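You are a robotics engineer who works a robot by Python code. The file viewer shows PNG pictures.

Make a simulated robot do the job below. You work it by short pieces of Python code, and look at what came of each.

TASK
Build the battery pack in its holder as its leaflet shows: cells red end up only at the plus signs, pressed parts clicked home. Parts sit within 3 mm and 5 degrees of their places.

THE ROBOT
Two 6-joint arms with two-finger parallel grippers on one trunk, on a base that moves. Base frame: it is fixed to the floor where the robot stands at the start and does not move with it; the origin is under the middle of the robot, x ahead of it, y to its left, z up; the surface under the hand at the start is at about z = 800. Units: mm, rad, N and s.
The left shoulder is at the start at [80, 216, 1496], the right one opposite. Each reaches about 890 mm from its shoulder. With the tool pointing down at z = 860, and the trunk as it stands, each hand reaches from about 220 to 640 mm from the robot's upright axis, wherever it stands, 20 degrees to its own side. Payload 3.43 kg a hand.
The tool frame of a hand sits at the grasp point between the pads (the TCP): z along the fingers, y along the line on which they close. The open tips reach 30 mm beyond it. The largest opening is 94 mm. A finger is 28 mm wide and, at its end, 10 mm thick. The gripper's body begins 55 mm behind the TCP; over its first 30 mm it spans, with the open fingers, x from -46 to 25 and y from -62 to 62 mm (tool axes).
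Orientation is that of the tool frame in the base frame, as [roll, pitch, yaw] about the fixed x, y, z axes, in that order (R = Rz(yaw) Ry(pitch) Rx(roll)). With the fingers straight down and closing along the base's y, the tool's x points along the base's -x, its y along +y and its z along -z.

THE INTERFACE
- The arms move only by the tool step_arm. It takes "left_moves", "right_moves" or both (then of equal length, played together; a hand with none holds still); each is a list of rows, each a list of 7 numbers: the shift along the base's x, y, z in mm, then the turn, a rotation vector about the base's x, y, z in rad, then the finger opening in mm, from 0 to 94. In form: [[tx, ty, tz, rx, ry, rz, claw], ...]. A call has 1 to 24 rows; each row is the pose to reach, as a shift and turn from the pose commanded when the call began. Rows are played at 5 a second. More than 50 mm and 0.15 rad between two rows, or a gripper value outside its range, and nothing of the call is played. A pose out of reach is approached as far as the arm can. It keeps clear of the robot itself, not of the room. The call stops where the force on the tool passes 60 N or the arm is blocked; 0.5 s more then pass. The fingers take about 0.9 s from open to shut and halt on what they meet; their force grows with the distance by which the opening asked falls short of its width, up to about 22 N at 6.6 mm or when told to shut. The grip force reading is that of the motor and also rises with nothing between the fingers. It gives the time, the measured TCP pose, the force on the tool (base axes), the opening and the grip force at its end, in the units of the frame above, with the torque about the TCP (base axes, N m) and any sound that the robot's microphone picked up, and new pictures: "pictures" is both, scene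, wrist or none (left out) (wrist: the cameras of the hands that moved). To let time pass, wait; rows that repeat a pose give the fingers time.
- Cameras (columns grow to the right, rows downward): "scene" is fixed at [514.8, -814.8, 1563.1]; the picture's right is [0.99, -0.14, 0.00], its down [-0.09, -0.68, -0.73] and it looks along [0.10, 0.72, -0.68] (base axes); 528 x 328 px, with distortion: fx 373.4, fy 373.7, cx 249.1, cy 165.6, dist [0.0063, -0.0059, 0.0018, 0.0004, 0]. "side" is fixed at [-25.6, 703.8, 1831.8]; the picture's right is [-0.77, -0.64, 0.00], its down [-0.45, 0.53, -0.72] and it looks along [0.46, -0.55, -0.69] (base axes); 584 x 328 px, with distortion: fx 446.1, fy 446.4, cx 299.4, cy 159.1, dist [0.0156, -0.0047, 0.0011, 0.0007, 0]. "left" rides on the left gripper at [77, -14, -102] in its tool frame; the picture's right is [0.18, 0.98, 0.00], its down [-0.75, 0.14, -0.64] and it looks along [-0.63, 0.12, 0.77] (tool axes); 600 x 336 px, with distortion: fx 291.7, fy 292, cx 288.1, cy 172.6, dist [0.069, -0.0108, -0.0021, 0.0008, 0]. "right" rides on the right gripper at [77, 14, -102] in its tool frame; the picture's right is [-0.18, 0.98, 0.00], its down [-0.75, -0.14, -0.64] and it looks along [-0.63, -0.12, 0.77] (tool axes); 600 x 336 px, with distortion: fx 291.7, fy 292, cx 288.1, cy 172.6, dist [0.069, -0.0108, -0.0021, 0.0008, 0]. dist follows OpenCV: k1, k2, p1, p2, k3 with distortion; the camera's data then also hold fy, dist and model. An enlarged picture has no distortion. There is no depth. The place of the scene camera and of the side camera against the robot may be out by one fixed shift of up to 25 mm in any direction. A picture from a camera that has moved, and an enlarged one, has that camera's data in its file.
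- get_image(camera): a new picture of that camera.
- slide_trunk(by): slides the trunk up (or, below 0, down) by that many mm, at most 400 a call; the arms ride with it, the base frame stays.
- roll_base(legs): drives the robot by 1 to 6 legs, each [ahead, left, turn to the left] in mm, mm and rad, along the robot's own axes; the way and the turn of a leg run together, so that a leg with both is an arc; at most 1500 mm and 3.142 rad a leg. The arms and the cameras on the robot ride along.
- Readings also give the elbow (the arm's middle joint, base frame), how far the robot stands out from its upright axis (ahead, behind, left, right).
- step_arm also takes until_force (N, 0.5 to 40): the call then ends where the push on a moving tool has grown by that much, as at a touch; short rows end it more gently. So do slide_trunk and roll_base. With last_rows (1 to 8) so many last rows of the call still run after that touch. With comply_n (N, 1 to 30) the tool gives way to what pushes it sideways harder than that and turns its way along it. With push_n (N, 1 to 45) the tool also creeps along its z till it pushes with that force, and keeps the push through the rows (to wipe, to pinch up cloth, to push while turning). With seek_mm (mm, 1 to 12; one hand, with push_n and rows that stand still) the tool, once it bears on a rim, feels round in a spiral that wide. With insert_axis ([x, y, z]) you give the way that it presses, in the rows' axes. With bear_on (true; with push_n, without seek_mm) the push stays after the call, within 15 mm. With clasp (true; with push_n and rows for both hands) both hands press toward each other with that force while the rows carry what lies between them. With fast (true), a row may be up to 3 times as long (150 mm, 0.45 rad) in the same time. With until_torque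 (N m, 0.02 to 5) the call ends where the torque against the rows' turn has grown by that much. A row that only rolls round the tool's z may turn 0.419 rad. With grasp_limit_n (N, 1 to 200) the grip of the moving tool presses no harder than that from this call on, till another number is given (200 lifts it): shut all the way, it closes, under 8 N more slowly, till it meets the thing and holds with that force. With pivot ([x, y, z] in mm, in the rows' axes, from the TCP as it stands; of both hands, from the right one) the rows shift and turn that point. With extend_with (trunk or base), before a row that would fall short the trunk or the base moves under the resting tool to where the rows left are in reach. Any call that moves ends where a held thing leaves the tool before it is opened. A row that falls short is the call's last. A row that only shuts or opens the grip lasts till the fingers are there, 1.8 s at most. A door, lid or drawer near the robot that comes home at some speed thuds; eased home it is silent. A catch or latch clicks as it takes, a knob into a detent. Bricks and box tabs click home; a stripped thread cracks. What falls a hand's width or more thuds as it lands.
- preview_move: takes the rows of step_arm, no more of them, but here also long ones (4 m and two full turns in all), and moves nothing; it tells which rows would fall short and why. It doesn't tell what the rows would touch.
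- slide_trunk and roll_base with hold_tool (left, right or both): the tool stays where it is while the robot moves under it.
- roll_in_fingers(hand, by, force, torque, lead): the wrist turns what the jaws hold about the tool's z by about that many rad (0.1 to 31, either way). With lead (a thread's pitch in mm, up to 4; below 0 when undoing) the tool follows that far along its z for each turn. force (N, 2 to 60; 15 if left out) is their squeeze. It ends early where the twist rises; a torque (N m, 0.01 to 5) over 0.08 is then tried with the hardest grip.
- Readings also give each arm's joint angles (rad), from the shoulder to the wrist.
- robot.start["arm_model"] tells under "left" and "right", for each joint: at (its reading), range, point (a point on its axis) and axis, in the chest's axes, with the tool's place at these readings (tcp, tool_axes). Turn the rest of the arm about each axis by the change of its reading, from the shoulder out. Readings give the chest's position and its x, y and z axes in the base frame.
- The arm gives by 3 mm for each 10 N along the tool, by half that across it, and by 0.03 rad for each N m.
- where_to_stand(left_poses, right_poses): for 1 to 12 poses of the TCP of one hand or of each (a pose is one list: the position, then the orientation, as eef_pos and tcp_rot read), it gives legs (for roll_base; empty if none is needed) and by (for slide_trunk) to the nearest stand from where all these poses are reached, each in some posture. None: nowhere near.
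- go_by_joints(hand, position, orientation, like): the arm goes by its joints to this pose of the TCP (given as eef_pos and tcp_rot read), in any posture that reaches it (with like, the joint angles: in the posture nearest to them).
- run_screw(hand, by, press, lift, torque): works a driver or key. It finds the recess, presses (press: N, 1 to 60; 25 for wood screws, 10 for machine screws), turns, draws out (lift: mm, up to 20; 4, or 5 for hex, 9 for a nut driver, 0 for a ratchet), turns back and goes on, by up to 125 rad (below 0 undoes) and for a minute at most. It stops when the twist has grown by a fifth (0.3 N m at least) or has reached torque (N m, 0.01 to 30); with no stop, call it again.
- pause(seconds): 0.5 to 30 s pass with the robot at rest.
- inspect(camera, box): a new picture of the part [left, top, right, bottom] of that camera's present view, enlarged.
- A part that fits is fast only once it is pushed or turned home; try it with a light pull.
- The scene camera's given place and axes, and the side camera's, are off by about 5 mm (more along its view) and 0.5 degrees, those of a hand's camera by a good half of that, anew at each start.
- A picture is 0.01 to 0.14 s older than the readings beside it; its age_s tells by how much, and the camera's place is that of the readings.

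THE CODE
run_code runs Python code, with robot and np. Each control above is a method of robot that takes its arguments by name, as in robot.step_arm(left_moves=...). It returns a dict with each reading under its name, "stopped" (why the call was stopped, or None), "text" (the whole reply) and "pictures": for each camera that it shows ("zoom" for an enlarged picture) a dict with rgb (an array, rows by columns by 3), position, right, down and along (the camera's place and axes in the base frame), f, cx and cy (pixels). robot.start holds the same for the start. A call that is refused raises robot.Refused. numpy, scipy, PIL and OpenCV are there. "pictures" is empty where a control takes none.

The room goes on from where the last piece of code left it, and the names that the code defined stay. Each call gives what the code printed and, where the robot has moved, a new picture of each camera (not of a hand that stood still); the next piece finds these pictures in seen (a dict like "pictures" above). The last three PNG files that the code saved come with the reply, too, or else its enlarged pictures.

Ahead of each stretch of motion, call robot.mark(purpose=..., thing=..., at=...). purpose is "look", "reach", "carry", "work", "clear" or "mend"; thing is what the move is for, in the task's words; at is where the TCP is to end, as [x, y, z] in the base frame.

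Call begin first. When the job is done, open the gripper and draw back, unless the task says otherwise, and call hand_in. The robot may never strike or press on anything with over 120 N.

Request:
begin()

```text
The code runs in /workdir/runs/start0.
time_s: 0.0
left_eef_pos: [542.9, 334.6, 1070.5]
left_tcp_rot: [-3.141, 0.001, -3.141]
left_ft_force: [-0.4, 0.1, -0.6]
left_ft_torque: [-0.01, -0.02, 0.01]
left_opening: 94.1
left_gripper_force: 0.1
left_joint angles: [0.251, 0.396, 0.0, 1.606, 0.0, -2.004, -0.253]
left_elbow: [249.6, 260.2, 1174.9]
right_eef_pos: [618.1, -162.7, 1088.7]
right_tcp_rot: [3.141, 0.0, 3.139]
right_ft_force: [0.1, -0.4, -0.6]
right_ft_torque: [-0.01, -0.02, -0.03]
right_opening: 94.0
right_gripper_force: 0.0
right_joint angles: [-0.099, 0.583, 0.0, 1.361, 0.0, -1.943, 0.099]
right_elbow: [306.4, -191.4, 1215.2]
trunk travel left (down, up): [-827.0, 13.0]
robot x, y, heading: [0.0, -0.5, -0.004]
stands out: [663.0, 332.0, 397.0, 304.0]
chest position: [0.1, 0.0, 1496.2]
chest axes: [[1.0, 0.0, -0.0003], [0.0, 1.0, 0.0], [0.0003, 0.0, 1.0]]
at 0 s; pictures: scene, right, left, side
```

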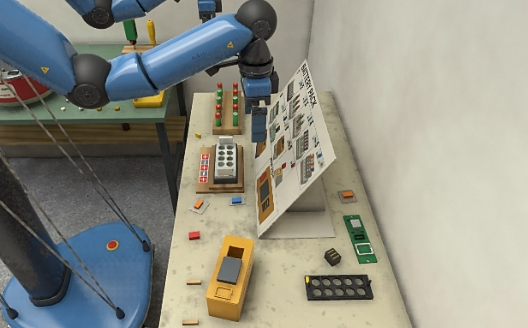

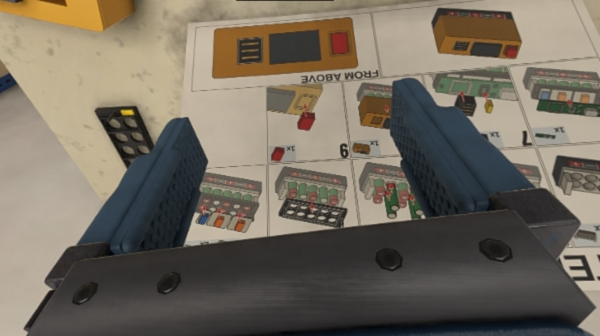

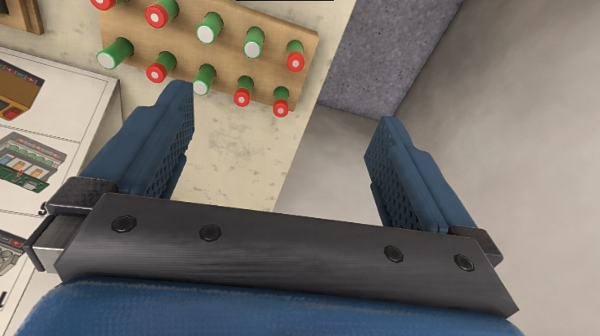

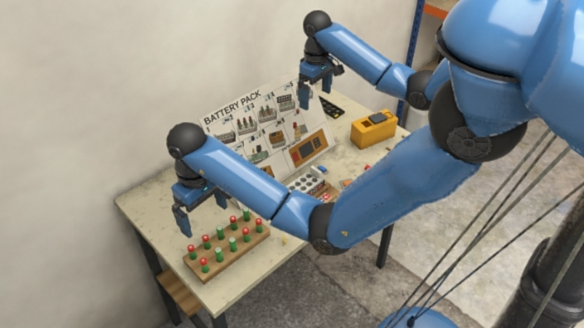

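```python
print(robot.start.keys())
for k,v in robot.start.items():
    if k not in ('pictures',): print(k, v)
for k,p in robot.start['pictures'].items():
    print(k,{a:(b if a!='rgb' else b.shape) for a,b in p.items()})
r=robot.inspect(camera='side',box=[195,75,340,190])
r=robot.inspect(camera='scene',box=[170,70,290,230])
r=robot.inspect(camera='scene',box=[170,180,400,328])
```

```text
dict_keys(['stopped', 'text', 'time_s', 'left_eef_pos', 'left_tcp_rot', 'left_ft_force', 'left_ft_torque', 'left_opening', 'left_gripper_force', 'left_joint angles', 'left_elbow', 'right_eef_pos', 'right_tcp_rot', 'right_ft_force', 'right_ft_torque', 'right_opening', 'right_gripper_force', 'right_joint angles', 'right_elbow', 'trunk travel left (down, up)', 'robot x, y, heading', 'stands out', 'chest position', 'chest axes', 'pictures', 'arm_model'])
stopped None
text time_s: 0.0
left_eef_pos: [542.9, 334.6, 1070.5]
left_tcp_rot: [-3.141, 0.001, -3.141]
left_ft_force: [-0.4, 0.1, -0.6]
left_ft_torque: [-0.01, -0.02, 0.01]
left_opening: 94.1
left_gripper_force: 0.1
left_joint angles: [0.251, 0.396, 0.0, 1.606, 0.0, -2.004, -0.253]
left_elbow: [249.6, 260.2, 1174.9]
right_eef_pos: [618.1, -162.7, 1088.7]
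right_tcp_rot: [3.141, 0.0, 3.139]
right_ft_force: [0.1, -0.4, -0.6]
right_ft_torque: [-0.01, -0.02, -0.03]
right_opening: 94.0
right_gripper_force: 0.0
right_joint angles: [-0.099, 0.583, 0.0, 1.361, 0.0, -1.943, 0.099]
right_elbow: [306.4, -191.4, 1215.2]
trunk travel left (down, up): [-827.0, 13.0]
robot x, y, heading: [0.0, -0.5, -0.004]
stands out: [663.0, 332.0, 397.0, 304.0]
chest position: [0.1, 0.0, 1496.2]
chest axes: [[1.0, 0.0, -0.0003], [0.0, 1.0, 0.0], [0.0003, 0.0, 1.0]]
time_s 0.0
left_eef_pos [542.9, 334.6, 1070.5]
left_tcp_rot [-3.141, 0.001, -3.141]
left_ft_force [-0.4, 0.1, -0.6]
left_ft_torque [-0.01, -0.02, 0.01]
left_opening 94.1
left_gripper_force 0.1
left_joint angles [0.251, 0.396, 0.0, 1.606, 0.0, -2.004, -0.253]
left_elbow [249.6, 260.2, 1174.9]
right_eef_pos [618.1, -162.7, 1088.7]
right_tcp_rot [3.141, 0.0, 3.139]
right_ft_force [0.1, -0.4, -0.6]
right_ft_torque [-0.01, -0.02, -0.03]
right_opening 94.0
right_gripper_force 0.0
right_joint angles [-0.099, 0.583, 0.0, 1.361, 0.0, -1.943, 0.099]
right_elbow [306.4, -191.4, 1215.2]
trunk travel left (down, up) [-827.0, 13.0]
robot x, y, heading [0.0, -0.5, -0.004]
stands out [663.0, 332.0, 397.0, 304.0]
chest position [0.1, 0.0, 1496.2]
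chest axes [[1.0, 0.0, -0.0003], [0.0, 1.0, 0.0], [0.0003, 0.0, 1.0]]
arm_model {'left': {'at': [0.2522, 0.39671, 0.0, 1.60605, 0.0, -2.00277, -0.2522], 'range': [[-1.8675, 1.8675], [-1.15192, 2.16421], [0.0, 0.0], [0.03491, 2.56563], [-2.86234, 2.86234], [-2.00713, 2.00713], [-3.00197, 3.00197]], 'point': [[79.6, 215.6, 102.1], [79.6, 215.6, 0.2], [120.3, 226.1, -100.0], [248.3, 259.0, -319.7], [352.7, 285.9, -310.7], [542.6, 334.9, -220.3], [542.6, 334.9, -290.3]], 'axis': [[-0.0003, 0.0, 1.0], [0.2495, -0.9684, 0.0], [0.0, 0.0, 0.0], [0.2495, -0.9684, 0.0], [-0.8793, -0.2266, -0.4189], [0.2495, -0.9684, 0.0], [-0.0003, -0.0001, 1.0]], 'slides': [False, False, False, False, False, False, False], 'tcp': [542.6, 334.9, -425.3], 'tool_axes': [[-1.0, 0.0, -0.0003], [0.0, 1.0, 0.0001], [0.0003, 0.0001, -1.0]]}, 'right': {'at': [-0.09879, 0.58224, 0.0, 1.36066, 0.0, -1.94308, 0.09879], 'range': [[-1.8675, 1.8675], [-1.15192, 2.16421], [0.0, 0.0], [0.03491, 2.56563], [-2.86234, 2.86234], [-2.00713, 2.00713], [-3.00197, 3.00197]], 'point': [[79.6, -215.7, 102.1], [79.6, -215.7, 0.2], [139.1, -209.8, -90.6], [308.8, -193.0, -282.1], [416.4, -182.3, -279.5], [616.5, -162.5, -201.0], [616.5, -162.5, -271.0]], 'axis': [[0.0003, 0.0, -1.0], [0.0985, -0.9951, 0.0], [0.0, 0.0, 0.0], [0.0985, -0.9951, 0.0], [0.9269, 0.0918, 0.364], [0.0985, -0.9951, 0.0], [0.0003, 0.0, -1.0]], 'slides': [False, False, False, False, False, False, False], 'tcp': [616.6, -162.5, -406.0], 'tool_axes': [[-1.0, 0.0001, -0.0003], [0.0001, 1.0, 0.0], [0.0003, 0.0, -1.0]]}}
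scene {'position': array([ 514.8, -814.8, 1563.1]), 'right': array([ 0.9907, -0.1363,  0.    ]), 'down': array([-0.0932, -0.6772, -0.7299]), 'along': array([ 0.0995,  0.723 , -0.6836]), 'f': 373.4, 'cx': 249.1, 'cy': 165.6, 'fy': 373.7, 'dist': array([ 0.0063, -0.0059,  0.0018,  0.0004,  0.    ]), 'model': 'radial', 'age_s': 0.046, 'rgb': (328, 528, 3)}
right {'position': array([ 540.5, -148.6, 1191.3]), 'right': array([1.831e-01, 9.831e-01, 4.000e-04]), 'down': array([ 0.7545, -0.1407,  0.6411]), 'along': array([ 0.6303, -0.1171, -0.7675]), 'f': 291.7, 'cx': 288.1, 'cy': 172.6, 'fy': 292.0, 'dist': array([ 0.069 , -0.0108, -0.0021,  0.0008,  0.    ]), 'model': 'radial', 'age_s': 0.039, 'rgb': (336, 600, 3)}
left {'position': array([ 466.4,  320.9, 1172.6]), 'right': array([-0.1842,  0.9829, -0.    ]), 'down': array([0.7535, 0.1412, 0.6422]), 'along': array([ 0.6312,  0.1182, -0.7666]), 'f': 291.7, 'cx': 288.1, 'cy': 172.6, 'fy': 292.0, 'dist': array([ 0.069 , -0.0108, -0.0021,  0.0008,  0.    ]), 'model': 'radial', 'age_s': 0.046, 'rgb': (336, 600, 3)}
side {'position': array([ -25.6,  703.8, 1831.8]), 'right': array([-0.7672, -0.6414,  0.    ]), 'down': array([-0.445 ,  0.5323, -0.7202]), 'along': array([ 0.4619, -0.5525, -0.6938]), 'f': 446.1, 'cx': 299.4, 'cy': 159.1, 'fy': 446.4, 'dist': array([ 0.0156, -0.0047,  0.0011,  0.0007,  0.    ]), 'model': 'radial', 'age_s': 0.031, 'rgb': (328, 584, 3)}
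at 0 s; pictures: 002_zoom.png, 003_zoom.png, 004_zoom.png
```

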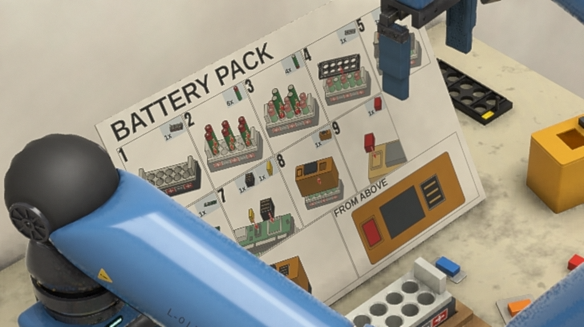

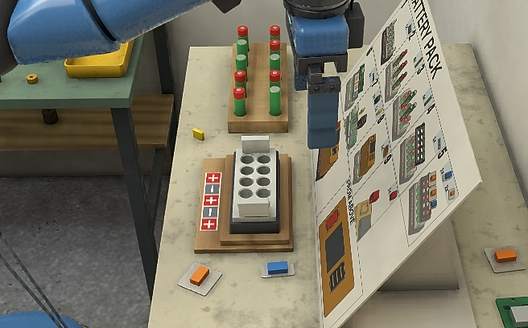

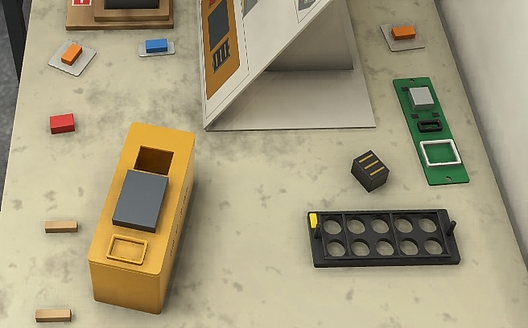

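```python
r=robot.inspect(camera='right',box=[180,10,400,133])
r=robot.inspect(camera='right',box=[380,0,600,123])
r=robot.inspect(camera='right',box=[180,120,400,243])
```

```text
at 0 s; pictures: 005_zoom.png, 006_zoom.png, 007_zoom.png
```

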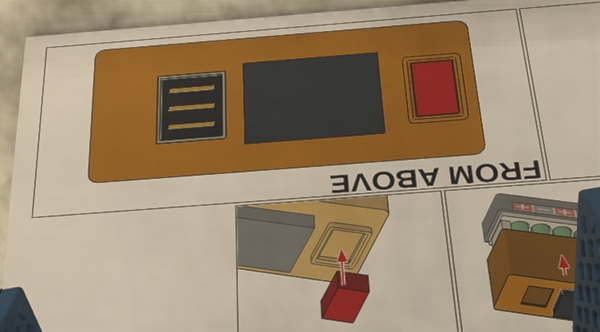

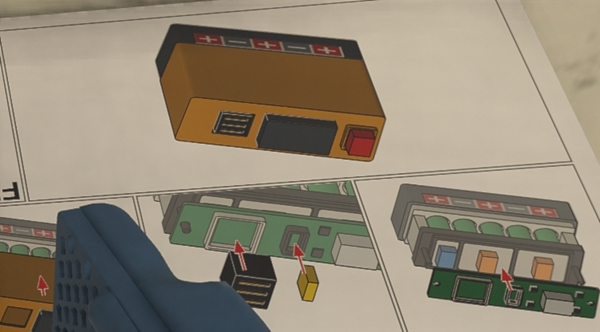

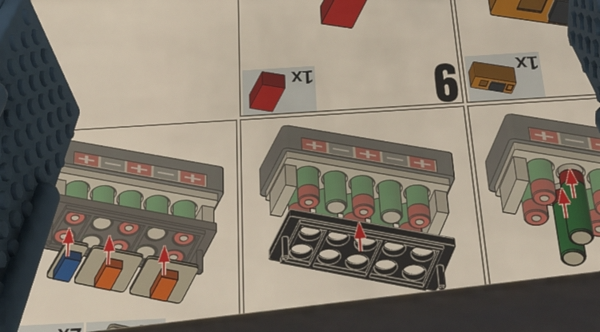

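```python
r=robot.inspect(camera='side',box=[205,100,275,145])
r=robot.inspect(camera='side',box=[255,80,325,125])
r=robot.inspect(camera='side',box=[240,115,310,160])
```

```text
at 0 s; pictures: 008_zoom.png, 009_zoom.png, 010_zoom.png
```

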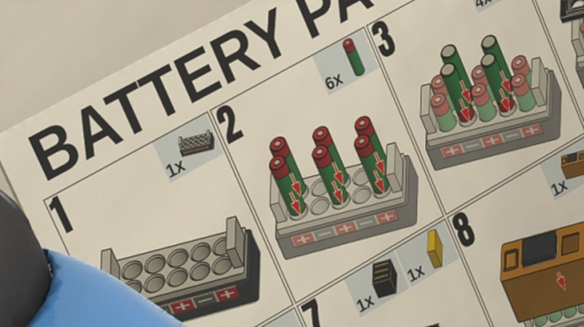

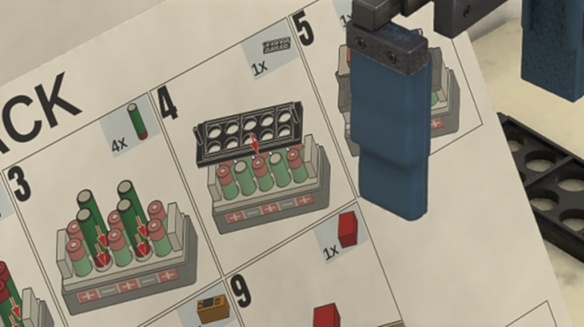

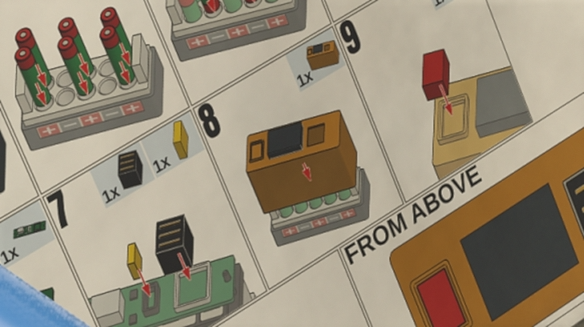

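```python
import cv2, numpy as np
from PIL import Image
from scipy.spatial.transform import Rotation as Rot
np.set_printoptions(precision=2,suppress=True,linewidth=150)
def Z(cam,box):
    r=robot.inspect(camera=cam,box=[int(b) for b in box]); return r['pictures']['zoom']
def camR(p): 
    R=np.array([p['right'],p['down'],p['along']],float)
    u,s,vt=np.linalg.svd(R); return u@vt
def camK(p): return np.array([[p['f'],0,p['cx']],[0,p.get('fy',p['f']),p['cy']],[0,0,1.]])
def camD(p): 
    d=p.get('dist',None)
    return np.zeros(5) if d is None else np.array(d,float)
def proj(p,X):
    X=np.array(X,float).reshape(-1,3); R=camR(p)
    Y=(X-p['position'])@R.T
    uv,_=cv2.projectPoints(Y.reshape(-1,1,3),np.zeros(3),np.zeros(3),camK(p),camD(p))
    return uv.reshape(-1,2)
def ray(p,uv):
    n=cv2.undistortPoints(np.array(uv,float).reshape(-1,1,2),camK(p),camD(p)).reshape(-1,2)
    d=np.c_[n,np.ones(len(n))]@camR(p)
    return d/np.linalg.norm(d,axis=1)[:,None]
def onz(p,uv,z):
    d=ray(p,uv); t=(z-p['position'][2])/d[:,2]
    return p['position']+d*t[:,None]
def tri(obs):
    A=np.zeros((3,3));b=np.zeros(3)
    for p,uv in obs:
        d=ray(p,uv)[0]; M=np.eye(3)-np.outer(d,d); A+=M; b+=M@p['position']
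    X=np.linalg.solve(A,b)
    return X,[float(np.linalg.norm(np.cross(X-p['position'],ray(p,uv)[0]))) for p,uv in obs]
def save(name,img): Image.fromarray(np.ascontiguousarray(img)).save(name)
zs={}
zs['hold']=Z('scene',[186,130,274,196])
zs['cells']=Z('scene',[190,78,278,140])
zs['small']=Z('scene',[178,190,266,245])
for k,p in zs.items(): print(k,{a:(b if a!='rgb' else b.shape) for a,b in p.items()})
```

```text
hold {'position': array([ 514.8, -814.8, 1563.1]), 'right': array([ 0.99, -0.14,  0.  ]), 'down': array([-0.09, -0.68, -0.73]), 'along': array([ 0.1 ,  0.72, -0.68]), 'f': 1858.7, 'cx': 359.1, 'cy': 177.1, 'age_s': 0.046, 'rgb': (328, 528, 3)}
cells {'position': array([ 514.8, -814.8, 1563.1]), 'right': array([ 0.99, -0.14,  0.  ]), 'down': array([-0.09, -0.68, -0.73]), 'along': array([ 0.1 ,  0.72, -0.68]), 'f': 1976.6, 'cx': 343.8, 'cy': 463.8, 'age_s': 0.046, 'rgb': (328, 528, 3)}
small {'position': array([ 514.8, -814.8, 1563.1]), 'right': array([ 0.99, -0.14,  0.  ]), 'down': array([-0.09, -0.68, -0.73]), 'along': array([ 0.1 ,  0.72, -0.68]), 'f': 2235.7, 'cx': 426.3, 'cy': -146.1, 'age_s': 0.046, 'rgb': (328, 528, 3)}
at 0 s; pictures: 011_zoom.png, 012_zoom.png, 013_zoom.png
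```

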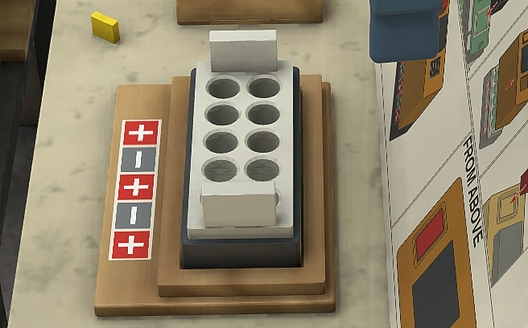

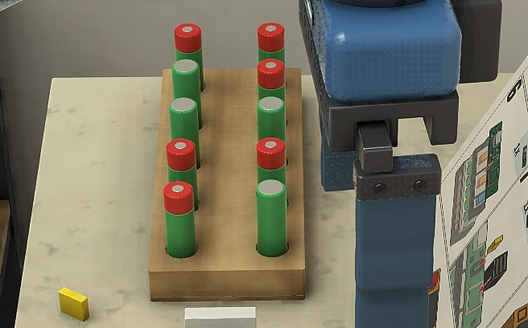

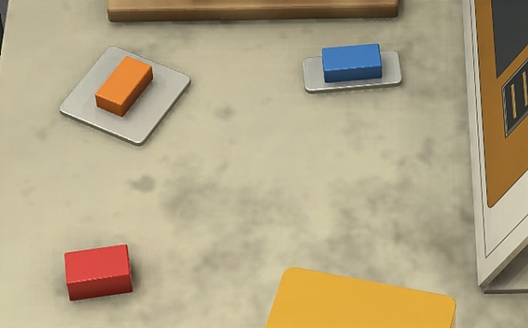

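```python
zs['cover']=Z('scene',[170,230,290,328])
zs['frame']=Z('scene',[296,255,384,310])
zs['board']=Z('scene',[310,185,420,270])
```

```text
at 0 s; pictures: 014_zoom.png, 015_zoom.png, 016_zoom.png
```

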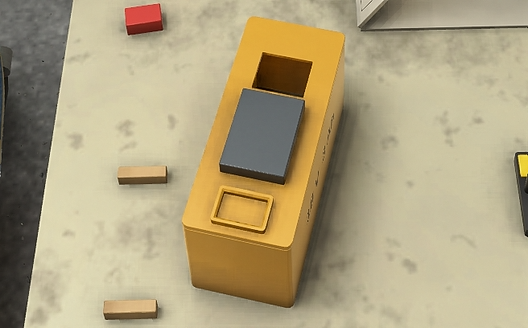

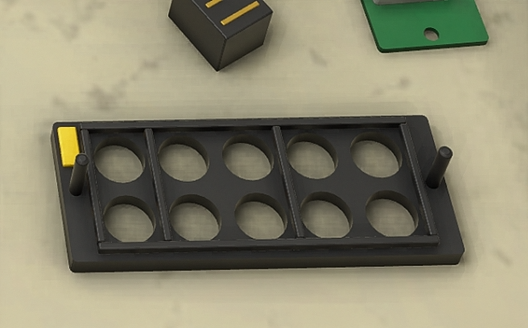

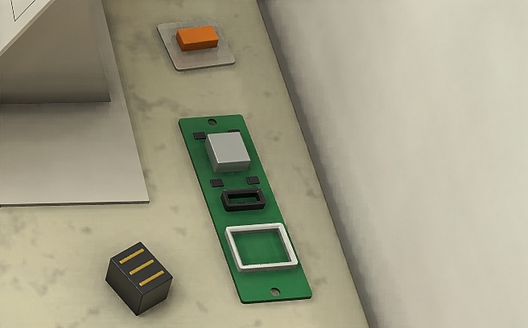

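```python
zs['s_hold']=Z('side',[278,155,375,210])
zs['s_cells']=Z('side',[175,205,305,285])
zs['s_cover']=Z('side',[310,90,420,160])
```

```text
at 0 s; pictures: 017_zoom.png, 018_zoom.png, 019_zoom.png
```

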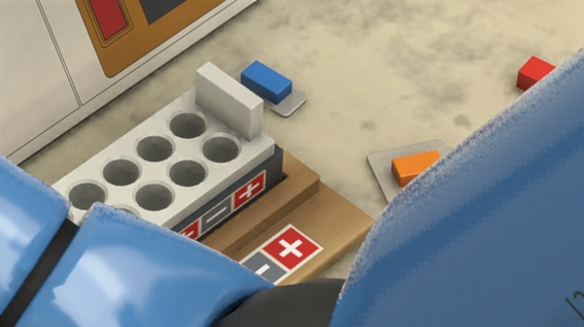

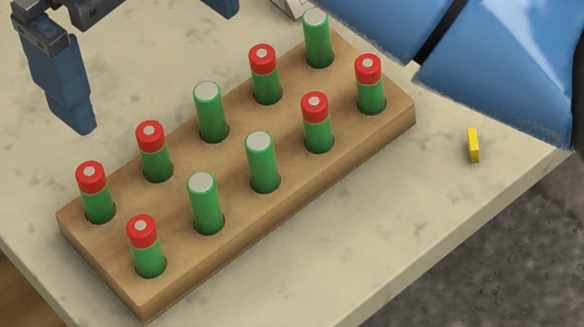

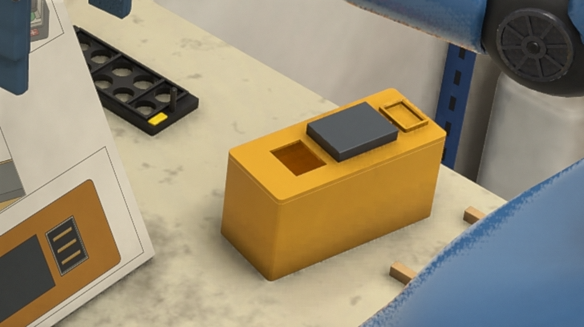

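```python
S=robot.start['pictures']
sc_cells={'a0':(179,190),'a1':(180,147),'a2':(183,105),'a3':(185,66),'a4':(187,31),'b0':(271,188),'b1':(270,146),'b2':(270,104),'b3':(270,65),'b4':(270,30)}
sd_cells={'a0':(368,63),'a1':(314,101),'a2':(259,141),'a3':(201,182),'a4':(141,224),'b0':(316,17),'b1':(261,53),'b2':(207,91),'b3':(149,129),'b4':(90,170)}
for k in sc_cells:
    print(k,*tri([(zs['cells'],sc_cells[k]),(zs['s_cells'],sd_cells[k])]))
print('fuse',tri([(zs['cells'],(73,293)),(zs['s_cells'],(473,137))]))
print('holes')
for a,b in [((219,171),(188,172)),((262,170),(155,148)),((221,141),(155,196)),((263,140),(121,172)),((264,112),(86,196))]:
    print(*tri([(zs['hold'],a),(zs['s_hold'],b)]))
print('blue',*tri([(zs['small'],(352,55)),(zs['s_hold'],(266,75))]))
print('orange',*tri([(zs['small'],(124,78)),(zs['s_hold'],(417,163))]))
print('cover',*tri([(zs['cover'],(264,129)),(zs['s_cover'],(352,124))]))
print('cover sq',*tri([(zs['cover'],(242,209)),(zs['s_cover'],(405,114))]))
print('frame mark',*tri([(zs['frame'],(68,145)),(zs['s_cover'],(158,119))]))
for n,p,uv in [('button',zs['small'],(98,285)),('conn',zs['board'],(139,290)),('board',zs['board'],(245,210)),('or2',zs['board'],(196,46)),('frame',zs['frame'],(260,192)),('w1',zs['cover'],(142,178)),('w2',zs['cover'],(130,313))]:
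    print(n,onz(p,uv,800))
print('leaflet')
sc=S['scene']
print(onz(sc,[(258,238),(333,238),(327,185),(159,326),(193,93),(333,91),(414,326)],800))
zs['l_cells']=Z('left',[80,0,330,140])
```

```text
a0 [551.59 187.02 858.99] [0.8437711187302387, 0.8437711187300106]
a1 [556.15 232.95 859.53] [1.3319240551273879, 1.3319240551272276]
a2 [561.06 278.81 860.26] [0.650063160328367, 0.650063160328165]
a3 [565.98 324.55 860.86] [0.6730540266812628, 0.6730540266816291]
a4 [571.19 369.46 860.58] [1.093302160751204, 1.093302160751326]
b0 [607.11 181.06 858.99] [0.3388760045014448, 0.3388760045014172]
b1 [612.31 227.14 858.99] [1.2574477010904839, 1.2574477010903624]
b2 [616.78 272.75 859.96] [0.5709705478894461, 0.5709705478898002]
b3 [622.01 318.25 860.89] [0.8278763287683552, 0.8278763287687425]
b4 [627.   363.41 860.28] [0.8794139380764346, 0.8794139380766666]
fuse (array([482.08, 160.06, 808.08]), [1.7483125334600558, 1.7483125334600222])
holes
[543.83 -26.16 834.06] [2.3286537833852496, 2.3286537833856187]
[568.13 -28.54 833.73] [1.945759288539582, 1.945759288539559]
[546.46  -1.9  834.92] [1.6652774031501754, 1.6652774031501965]
[570.8   -3.87 834.4 ] [1.5142520728672009, 1.514252072867411]
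[573.7   20.44 834.72] [1.3734258284302647, 1.3734258284301386]
blue [ 576.15 -134.75  800.2 ] [2.25293049054147, 2.2529304905416105]
orange [ 473.44 -134.28  800.23] [3.043771520577376, 3.0437715205772156]
cover [ 535.86 -390.71  876.16] [3.2444343657890613, 3.244434365788899]
cover sq [ 517.74 -436.9   866.85] [3.186363193641842, 3.186363193641725]
frame mark [ 708.26 -391.4   793.18] [2.016325969840184, 2.0163259698402145]
button [[ 455.6  -247.81  800.  ]]
conn [[ 776.32 -355.81  800.  ]]
board [[ 860.83 -308.07  800.  ]]
or2 [[ 875.73 -168.27  800.  ]]
frame [[ 770.34 -424.56  800.  ]]
w1 [[ 450.83 -370.86  800.  ]]
w2 [[ 440.9  -460.91  800.  ]]
leaflet
[[ 611.98 -270.08  800.  ]
 [ 795.85 -295.18  800.  ]
 [ 833.4  -117.12  800.  ]
 [ 377.7  -457.51  800.  ]
 [ 470.68  418.26  800.  ]
 [ 998.21  359.74  800.  ]
 [ 894.74 -528.17  800.  ]]
at 0 s; pictures: 020_zoom.png
```

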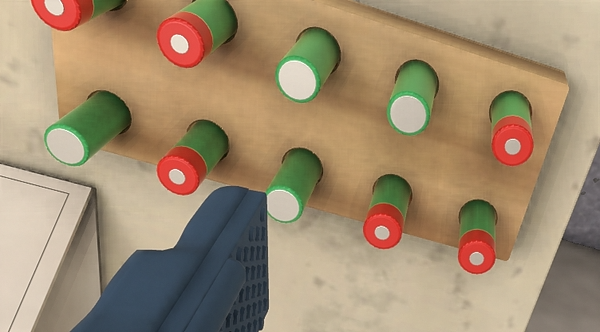

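```python
zs['leaf']=Z('scene',[240,50,400,250])
zs['s_leaf']=Z('side',[170,55,370,200])
zs['s_all']=Z('side',[260,40,500,220])
```

```text
at 0 s; pictures: 021_zoom.png, 022_zoom.png, 023_zoom.png
```

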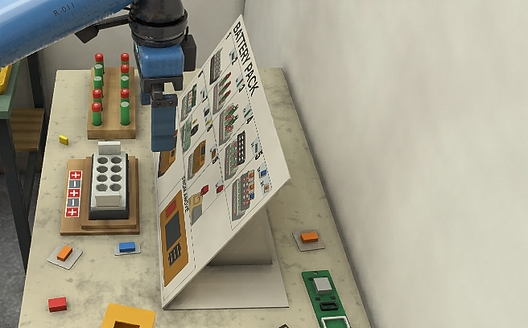

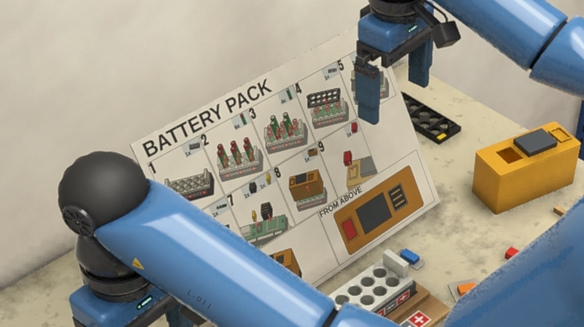

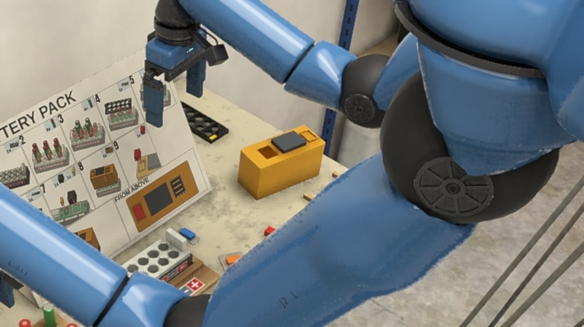

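```python
TLc,e=tri([(zs['leaf'],(241,14)),(zs['s_leaf'],(130,143))]);print('top far',TLc,e)
BRc,e=tri([(zs['leaf'],(163,308)),(zs['s_leaf'],(440,203))]);print('bot near',BRc,e)
print(tri([(zs['leaf'],(163,308)),(zs['s_leaf'],(440,203)),(S['right'],(189,23))]))
print('from right cam', onz(S['right'],[(189,23)],795), onz(S['left'],[(120,82)],795))
# top near corner: ray of the scene camera at the same height
print('top near',onz(zs['leaf'],(290,178),TLc[2]))
print('foot',onz(zs['leaf'],[(288,306),(277,250)],795))
print('wall line',onz(zs['leaf'],[(286,70),(372,325)],795))
print('table', onz(S['side'],[(114,200),(214,317),(411,134)],795))
print('base', onz(S['scene'],[(155,255),(150,300),(140,232)],150),onz(S['scene'],[(155,255),(150,300),(140,232)],250))
am=robot.start['arm_model']
def fk(hand,q,chest=np.array([0,0,1496.])):
    m=am[hand]; T=np.eye(4); pts=[]
    for i in range(7):
        a=np.array(m['axis'][i],float); p=np.array(m['point'][i],float)
        pts.append((T@np.r_[p,1])[:3]+chest)
        if np.linalg.norm(a)<.5: continue
        R=Rot.from_rotvec(a/np.linalg.norm(a)*(q[i]-m['at'][i])).as_matrix()
        M=np.eye(4);M[:3,:3]=R;M[:3,3]=p-R@p; T=T@M
    return (T@np.r_[m['tcp'],1])[:3]+chest, T[:3,:3]@np.array(m['tool_axes']).T, np.array(pts)
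for h in ('left','right'): print(fk(h,robot.start[h+'_joint angles']))
```

```text
top far [ 809.91  141.12 1056.71] [0.6410370500121941, 0.6410370500124741]
bot near [ 615.78 -261.28  789.76] [1.0041986612132734, 1.004198661213007]
(array([ 613.75, -270.85,  795.16]), [4.241689280672242, 11.36116455777638, 13.375237037641876])
from right cam [[ 610.82 -284.51  795.  ]] [[666.01 133.55 795.  ]]
top near [[ 765.43 -281.87 1056.71]]
foot [[ 803.34 -287.83  795.  ]
 [ 819.38 -176.    795.  ]]
wall line [[ 999.33  355.94  795.  ]
 [ 916.36 -337.98  795.  ]]
table [[ 983.98  379.    795.  ]
 [ 468.45  438.64  795.  ]
 [ 443.01 -474.84  795.  ]]
base [[231.25 166.54 150.  ]
 [221.25 -42.9  150.  ]
 [156.36 302.45 150.  ]] [[251.32  97.1  250.  ]
 [242.02 -97.52 250.  ]
 [181.72 223.39 250.  ]]
(array([ 542.2 ,  334.21, 1070.35]), array([[-1.,  0., -0.],
       [ 0.,  1., -0.],
       [ 0., -0., -1.]]), array([[  79.6 ,  215.6 , 1598.1 ],
       [  79.6 ,  215.6 , 1496.2 ],
       [ 120.24,  226.03, 1395.97],
       [ 248.13,  258.74, 1176.18],
       [ 352.57,  285.52, 1185.09],
       [ 542.6 ,  334.31, 1275.35],
       [ 542.46,  334.27, 1205.35]]))
(array([ 616.95, -162.35, 1090.52]), array([[-1.,  0.,  0.],
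       [ 0.,  1.,  0.],
       [-0.,  0., -1.]]), array([[  79.6 , -215.7 , 1598.1 ],
       [  79.6 , -215.7 , 1496.2 ],
       [ 139.17, -209.78, 1405.45],
       [ 309.01, -192.93, 1214.08],
       [ 416.6 , -182.21, 1216.79],
       [ 616.61, -162.37, 1295.52],
       [ 616.7 , -162.37, 1225.52]]))
at 0 s; pictures: none, as the robot has not moved
```

```python
from scipy.optimize import least_squares
lc={'a1':(179,43),'a2':(297,79),'a3':(408,114),'a4':(513,147),'b0':(64,146),'b1':(178,176),'b2':(285,206),'b3':(382,233),'b4':(476,258)}
C0={k:tri([(zs['cells'],sc_cells[k]),(zs['s_cells'],sd_cells[k])])[0] for k in sc_cells}
def res(s):
    return np.concatenate([proj(zs['l_cells'],C0[k]+s)[0]-lc[k] for k in lc])
o=least_squares(res,np.zeros(3));print(o.x,o.fun)
zs['r_frame']=Z('right',[70,95,190,175])
zs['r_cover']=Z('right',[20,0,200,100])
zs['l_hold']=Z('left',[0,0,140,120])
```

```text
[  0.55 -21.12   8.16] [-0.25 -0.4   0.13  0.19  0.8  -0.35 -0.55 -1.17  1.52 -0.08 -0.08  0.85 -2.37 -0.69  0.21  0.88  0.53  0.97]
at 0 s; pictures: 024_zoom.png, 025_zoom.png, 026_zoom.png
```

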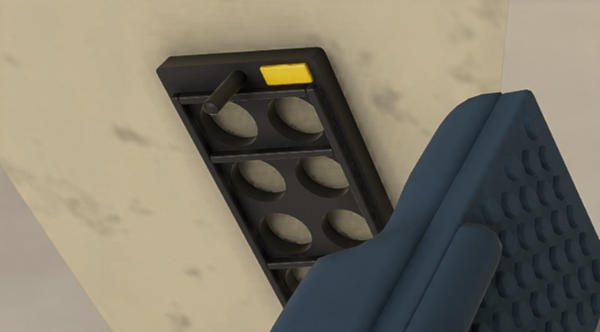

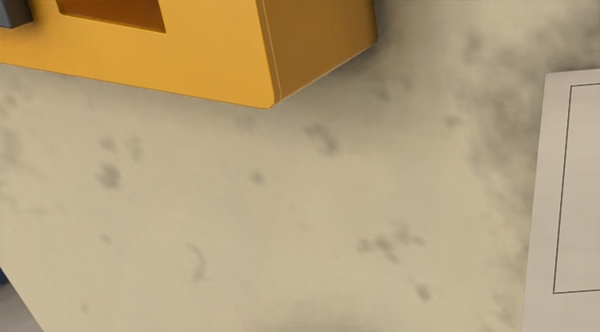

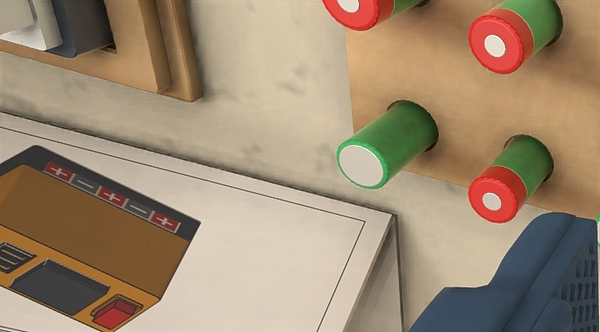

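```python
SH=np.array([0.5,-21.1,8.2])
def Tof(r,h):
    T=np.eye(4);T[:3,:3]=Rot.from_euler('xyz',r[h+'_tcp_rot']).as_matrix();T[:3,3]=r[h+'_eef_pos'];return T
def draw(p,pts,col=(255,0,255),img=None,r=2):
    img=p['rgb'].copy() if img is None else img
    for u in proj(p,pts): cv2.circle(img,(int(round(u[0]*16)),int(round(u[1]*16))),r*16,col,1,cv2.LINE_AA,4)
    return img
ims=[]
for h,boxes in (('left',[[110,70,230,200],[330,100,450,230]]),('right',[[130,105,250,235],[360,65,480,195]])):
    T=Tof(robot.start,h); row=[]
    for b in boxes:
        p=Z(h,b); zs[h+'_f%d'%len(row)]=p
        pts=[(T@np.array([x,y,z,1]))[:3] for x in(-14,14) for y in(-47,47,-57,57) for z in(30,0)]
        row.append(draw(p,pts))
    ims.append(np.hstack(row))
save('f1.png',ims[0]);save('f2.png',ims[1])
```

```text
at 0 s; pictures: f1.png, f2.png
```

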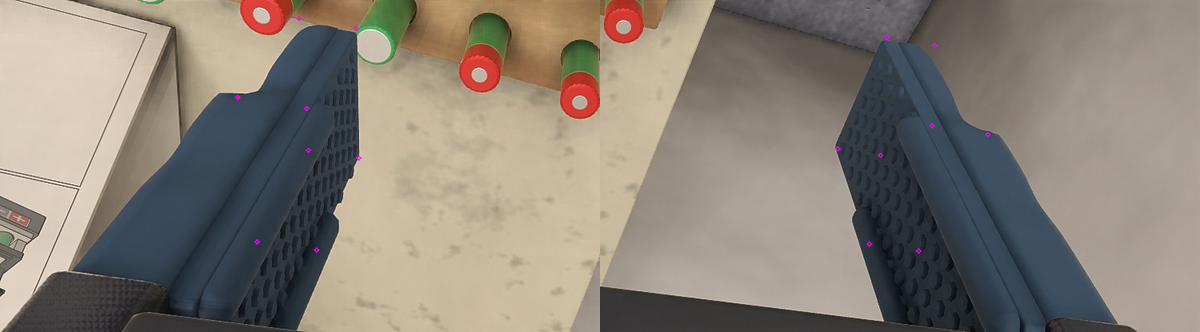

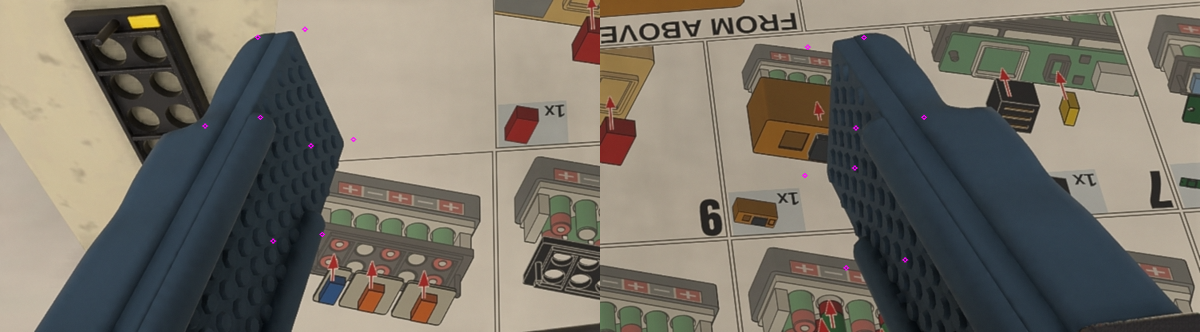

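```python
def grid(img,step=50):
    img=img.copy()
    for x in range(0,img.shape[1],step):
        cv2.line(img,(x,0),(x,6),(255,255,0),1); cv2.putText(img,str(x),(x+2,16),0,.33,(255,255,0),1)
    for y in range(0,img.shape[0],step):
        cv2.line(img,(0,y),(6,y),(255,255,0),1); cv2.putText(img,str(y),(8,y+4),0,.33,(255,255,0),1)
    return img
def bright(img,g=0.6): return (255*(img/255.)**g).astype(np.uint8)
fz={}
for h,boxes in (('left',[[130,72,245,137],[320,108,435,173]]),('right',[[135,110,250,175],[345,72,460,137]])):
    row=[]
    for i,b in enumerate(boxes):
        p=Z(h,b); fz[h,i]=p; row.append(bright(p['rgb']))
    save('f_%s.png'%h,cv2.resize(np.vstack(row),None,fx=1.5,fy=1.5,interpolation=cv2.INTER_CUBIC))
```

```text
at 0 s; pictures: f_left.png, f_right.png
```

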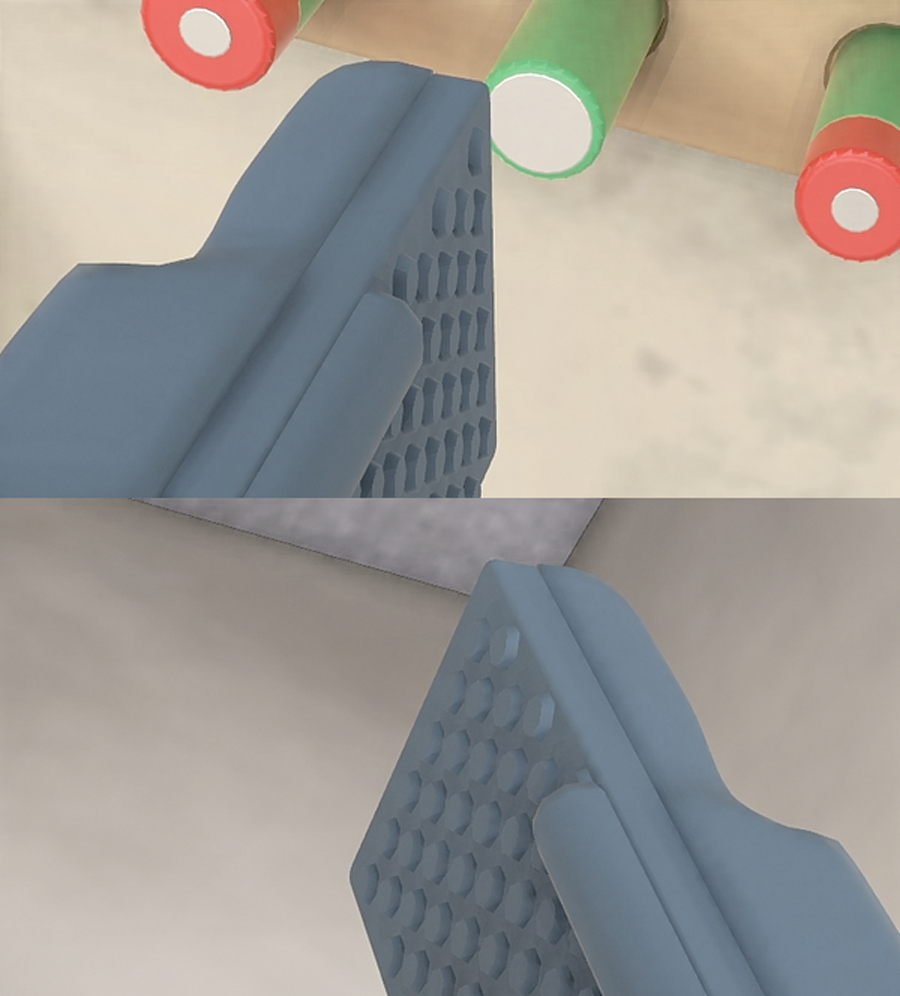

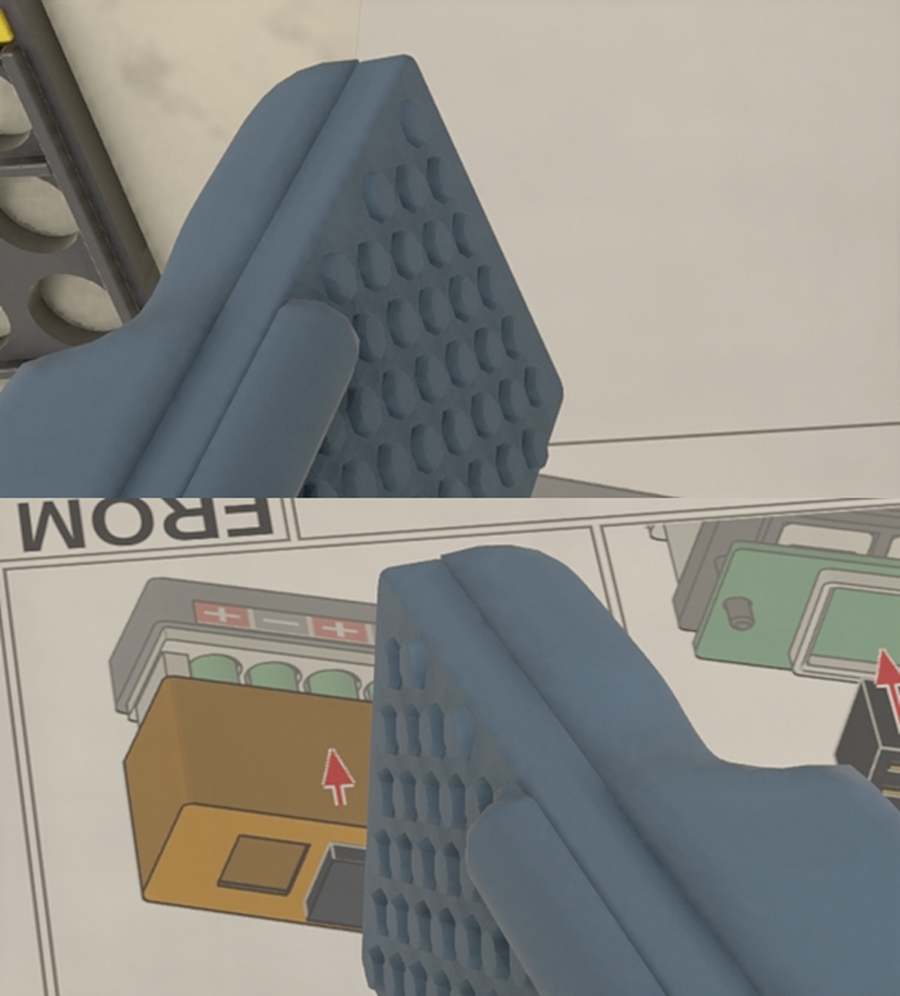

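```python
def rel(p,T):
    # camera pose in tool frame: (R cam<-tool, pos)
    return camR(p)@T[:3,:3], T[:3,:3].T@(p['position']-T[:3,3])
def nominal(h):
    s=-1 if h=='left' else 1
    return rel(S[h],Tof(robot.start,h))
NOM={h:nominal(h) for h in('left','right')}
print(NOM)
def toolcam(p,h,c):
    R,t=NOM[h]; R2=Rot.from_rotvec(c[:3]).as_matrix()@R
    q=dict(p);q['right'],q['down'],q['along']=R2;q['position']=t+c[3:6];return q
fc={'left':[((488,84),(497,452)),((490,60),(349,379))],'right':[((410,54),(564,394)),((380,70),(362,452))]}
bolts={'left':[(123,224),(209,232),(394,254),(463,262)],'right':[(84,293),(168,282),(388,258),(495,249)]}
def fres(h,c,g):
    out=[]
    for i,sy in enumerate((-1,1)):
        q=toolcam(fz[h,i],h,c)
        for j,sx in enumerate((1,-1)):
            out+=list((proj(q,[sx*g[4],sy*47.0,g[5]])[0]-np.array(fc[h][i][j])/1.5)/2.0)
    q=toolcam(S[h],h,c)
    for y,uv in zip((-g[0],-g[1],g[1],g[0]),bolts[h]):
        out+=list((proj(q,[g[2],y,g[3]])[0]-uv)/1.0)
    out+=list(c[:3]/0.005)+list(NOM[h][0]@c[3:6]/np.array([3,3,8]))
    return out
def res(x):
    return fres('left',x[:6],x[12:])+fres('right',x[6:12],x[12:])+[(x[16]-14)/.3,(x[17]-30)/.3]
o=least_squares(res,np.r_[np.zeros(12),35,20,25,-60,14,30]);print(o.x[:3]*57.3,o.x[3:6],o.x[6:9]*57.3,o.x[9:12],o.x[12:]);print(o.fun)
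print(np.sqrt(np.diag(np.linalg.inv(o.jac.T@o.jac))))
CAL={'left':o.x[:6].copy(),'right':o.x[6:12].copy()};GF=o.x[12:].copy()
```

```text
{'left': (array([[ 0.18,  0.98, -0.  ],
       [-0.75,  0.14, -0.64],
       [-0.63,  0.12,  0.77]]), array([  76.41,  -13.72, -102.17])), 'right': (array([[-0.18,  0.98,  0.  ],
       [-0.75, -0.14, -0.64],
       [-0.63, -0.12,  0.77]]), array([  77.64,   13.96, -102.59]))}
[-0.04 -0.03 -0.06] [ 0.75 -0.01 -1.14] [ 0.09  0.02 -0.33] [-5.07 -2.04  9.17] [ 38.66  21.27  23.82 -62.48  13.39  29.98]
[ 0.11  0.36 -0.33 -0.35 -0.39  0.42  0.43 -0.61  0.2  -0.55  0.02  0.39 -0.76 -0.29  0.73  0.57 -0.13 -0.09 -0.22  0.04  0.05 -0.17 -0.03  0.08
  0.18 -1.01 -0.52 -1.49  0.32  2.57  0.29 -0.07 -0.3   0.4   0.34  0.17 -0.2  -0.5   0.3   0.07 -1.17 -0.36 -0.59  1.31 -2.05 -0.07]
[0.   0.   0.   0.49 0.45 0.45 0.   0.   0.   0.46 0.39 0.45 0.71 0.4  0.97 0.74 0.08 0.3 ]
at 0 s; pictures: none, as the robot has not moved
```

```python
def fixc(p,cam):
    q=dict(p)
    if cam in('scene','side'):
        q['position']=np.array(p['position'])+SH
    else:
        c=CAL[cam];R=camR(p);Rn=NOM[cam][0]
        q['position']=np.array(p['position'])+R.T@(Rn@c[3:6])
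        q['right'],q['down'],q['along']=Rot.from_rotvec(c[:3]).as_matrix()@R
    return q
zs['s_under']=Z('side',[100,180,440,328])
zs['fin']=Z('scene',[255,160,375,245])
zs['base']=Z('scene',[0,120,260,328])
save('a.png',np.vstack([bright(zs['s_under']['rgb'])]))
save('b.png',zs['fin']['rgb']);save('c.png',zs['base']['rgb'])
```

```text
at 0 s; pictures: a.png, b.png, c.png
```

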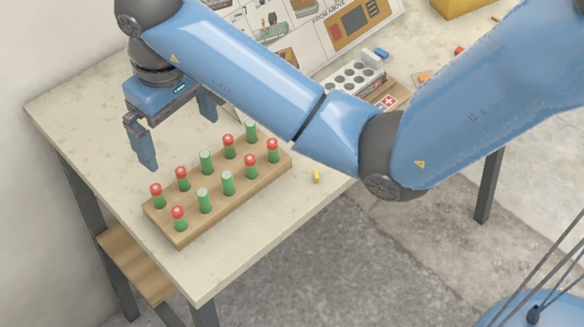

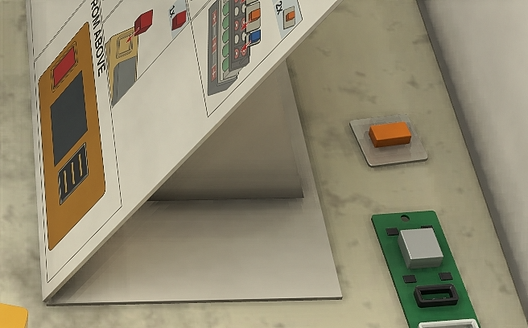

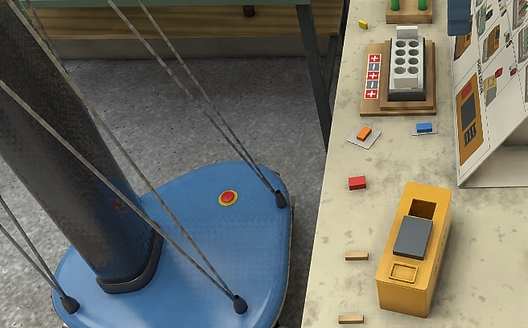

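```python
Fs=lambda k,c='scene':fixc(zs[k],c)
p=Fs('fin');print('plate corner, fin foot',onz(p,[(342,299),(47,305),(303,196),(150,200),(287,60)],802))
print('orange2 plate',onz(p,[(350,120),(406,115),(429,158),(370,166)],802))
print('table back edge',onz(p,[(416,0),(515,300)],800))
p=Fs('s_under','side')
print('legs',onz(p,[(481,223),(131,321)],0))
print('floor-wall',onz(p,[(95,322),(60,327)],0))
for z in (150,200,250,300): print('shelf',z,onz(p,[(96,238),(153,306),(178,291)],z).ravel())
print('table',onz(p,[(25,105),(197,305),(359,176)],800))
print('table end',onz(fixc(zs['r_frame'],'right'),[(0,165),(110,332)],800))
print('corner of the room', ray(fixc(S['scene'],'scene'),[(313,0),(308,55)]))
p=Fs('base')
for z in (100,150,200,250):print('base',z,onz(p,[(293,215),(284,300),(245,162),(52,280),(228,197)],z)[:,:2].ravel())
zs['s_wall']=Z('side',[0,0,292,328]); zs['sc_wall']=Z('scene',[270,0,528,328])
save('a.png',cv2.resize(S['side']['rgb'],None,fx=2,fy=2));save('b.png',cv2.resize(S['scene']['rgb'],None,fx=2,fy=2));save('c.png',cv2.resize(bright(S['left']['rgb']),None,fx=2,fy=2))
```

```text
plate corner, fin foot [[ 804.67 -311.34  802.  ]
 [ 615.   -289.98  802.  ]
 [ 804.14 -224.16  802.  ]
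 [ 698.8  -213.27  802.  ]
 [ 829.97  -92.94  802.  ]]
orange2 plate [[ 858.23 -159.4   802.  ]
 [ 900.18 -160.16  802.  ]
 [ 902.36 -202.5   802.  ]
 [ 858.62 -204.03  802.  ]]
table back edge [[ 950.89  -39.14  800.  ]
 [ 916.21 -326.02  800.  ]]
legs [[ 431.23 -459.24    0.  ]
 [ 948.64  340.18    0.  ]]
floor-wall [[1015.42  399.39    0.  ]
 [1071.45  463.04    0.  ]]
shelf 150 [1107.18  286.18  150.    858.83  312.05  150.    842.65  249.76  150.  ]
shelf 200 [1073.68  297.91  200.    832.68  323.01  200.    816.97  262.57  200.  ]
shelf 250 [1040.18  309.64  250.    806.53  333.98  250.    791.3   275.38  250.  ]
shelf 300 [1006.68  321.37  300.    780.37  344.95  300.    765.63  288.19  300.  ]
table [[989.44 353.4  800.  ]
 [471.68 413.19 800.  ]
 [434.71  90.19 800.  ]]
table end [[ 720.86 -536.33  800.  ]
 [ 800.93 -546.58  800.  ]]
corner of the room [[ 0.28  0.9  -0.32]
 [ 0.27  0.86 -0.44]]
base 100 [ 213.99  181.23  203.32  -74.93   55.52  398.16 -408.88   64.75   19.48  270.84]
base 150 [ 224.23  146.67  213.92 -100.79   71.14  356.22 -377.47   34.15   36.33  233.23]
base 200 [ 234.47  112.1   224.52 -126.65   86.77  314.28 -346.07    3.54   53.18  195.62]
base 250 [ 244.71   77.54  235.13 -152.51  102.39  272.35 -314.66  -27.07   70.03  158.01]
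at 0 s; pictures: a.png, b.png, c.png
```

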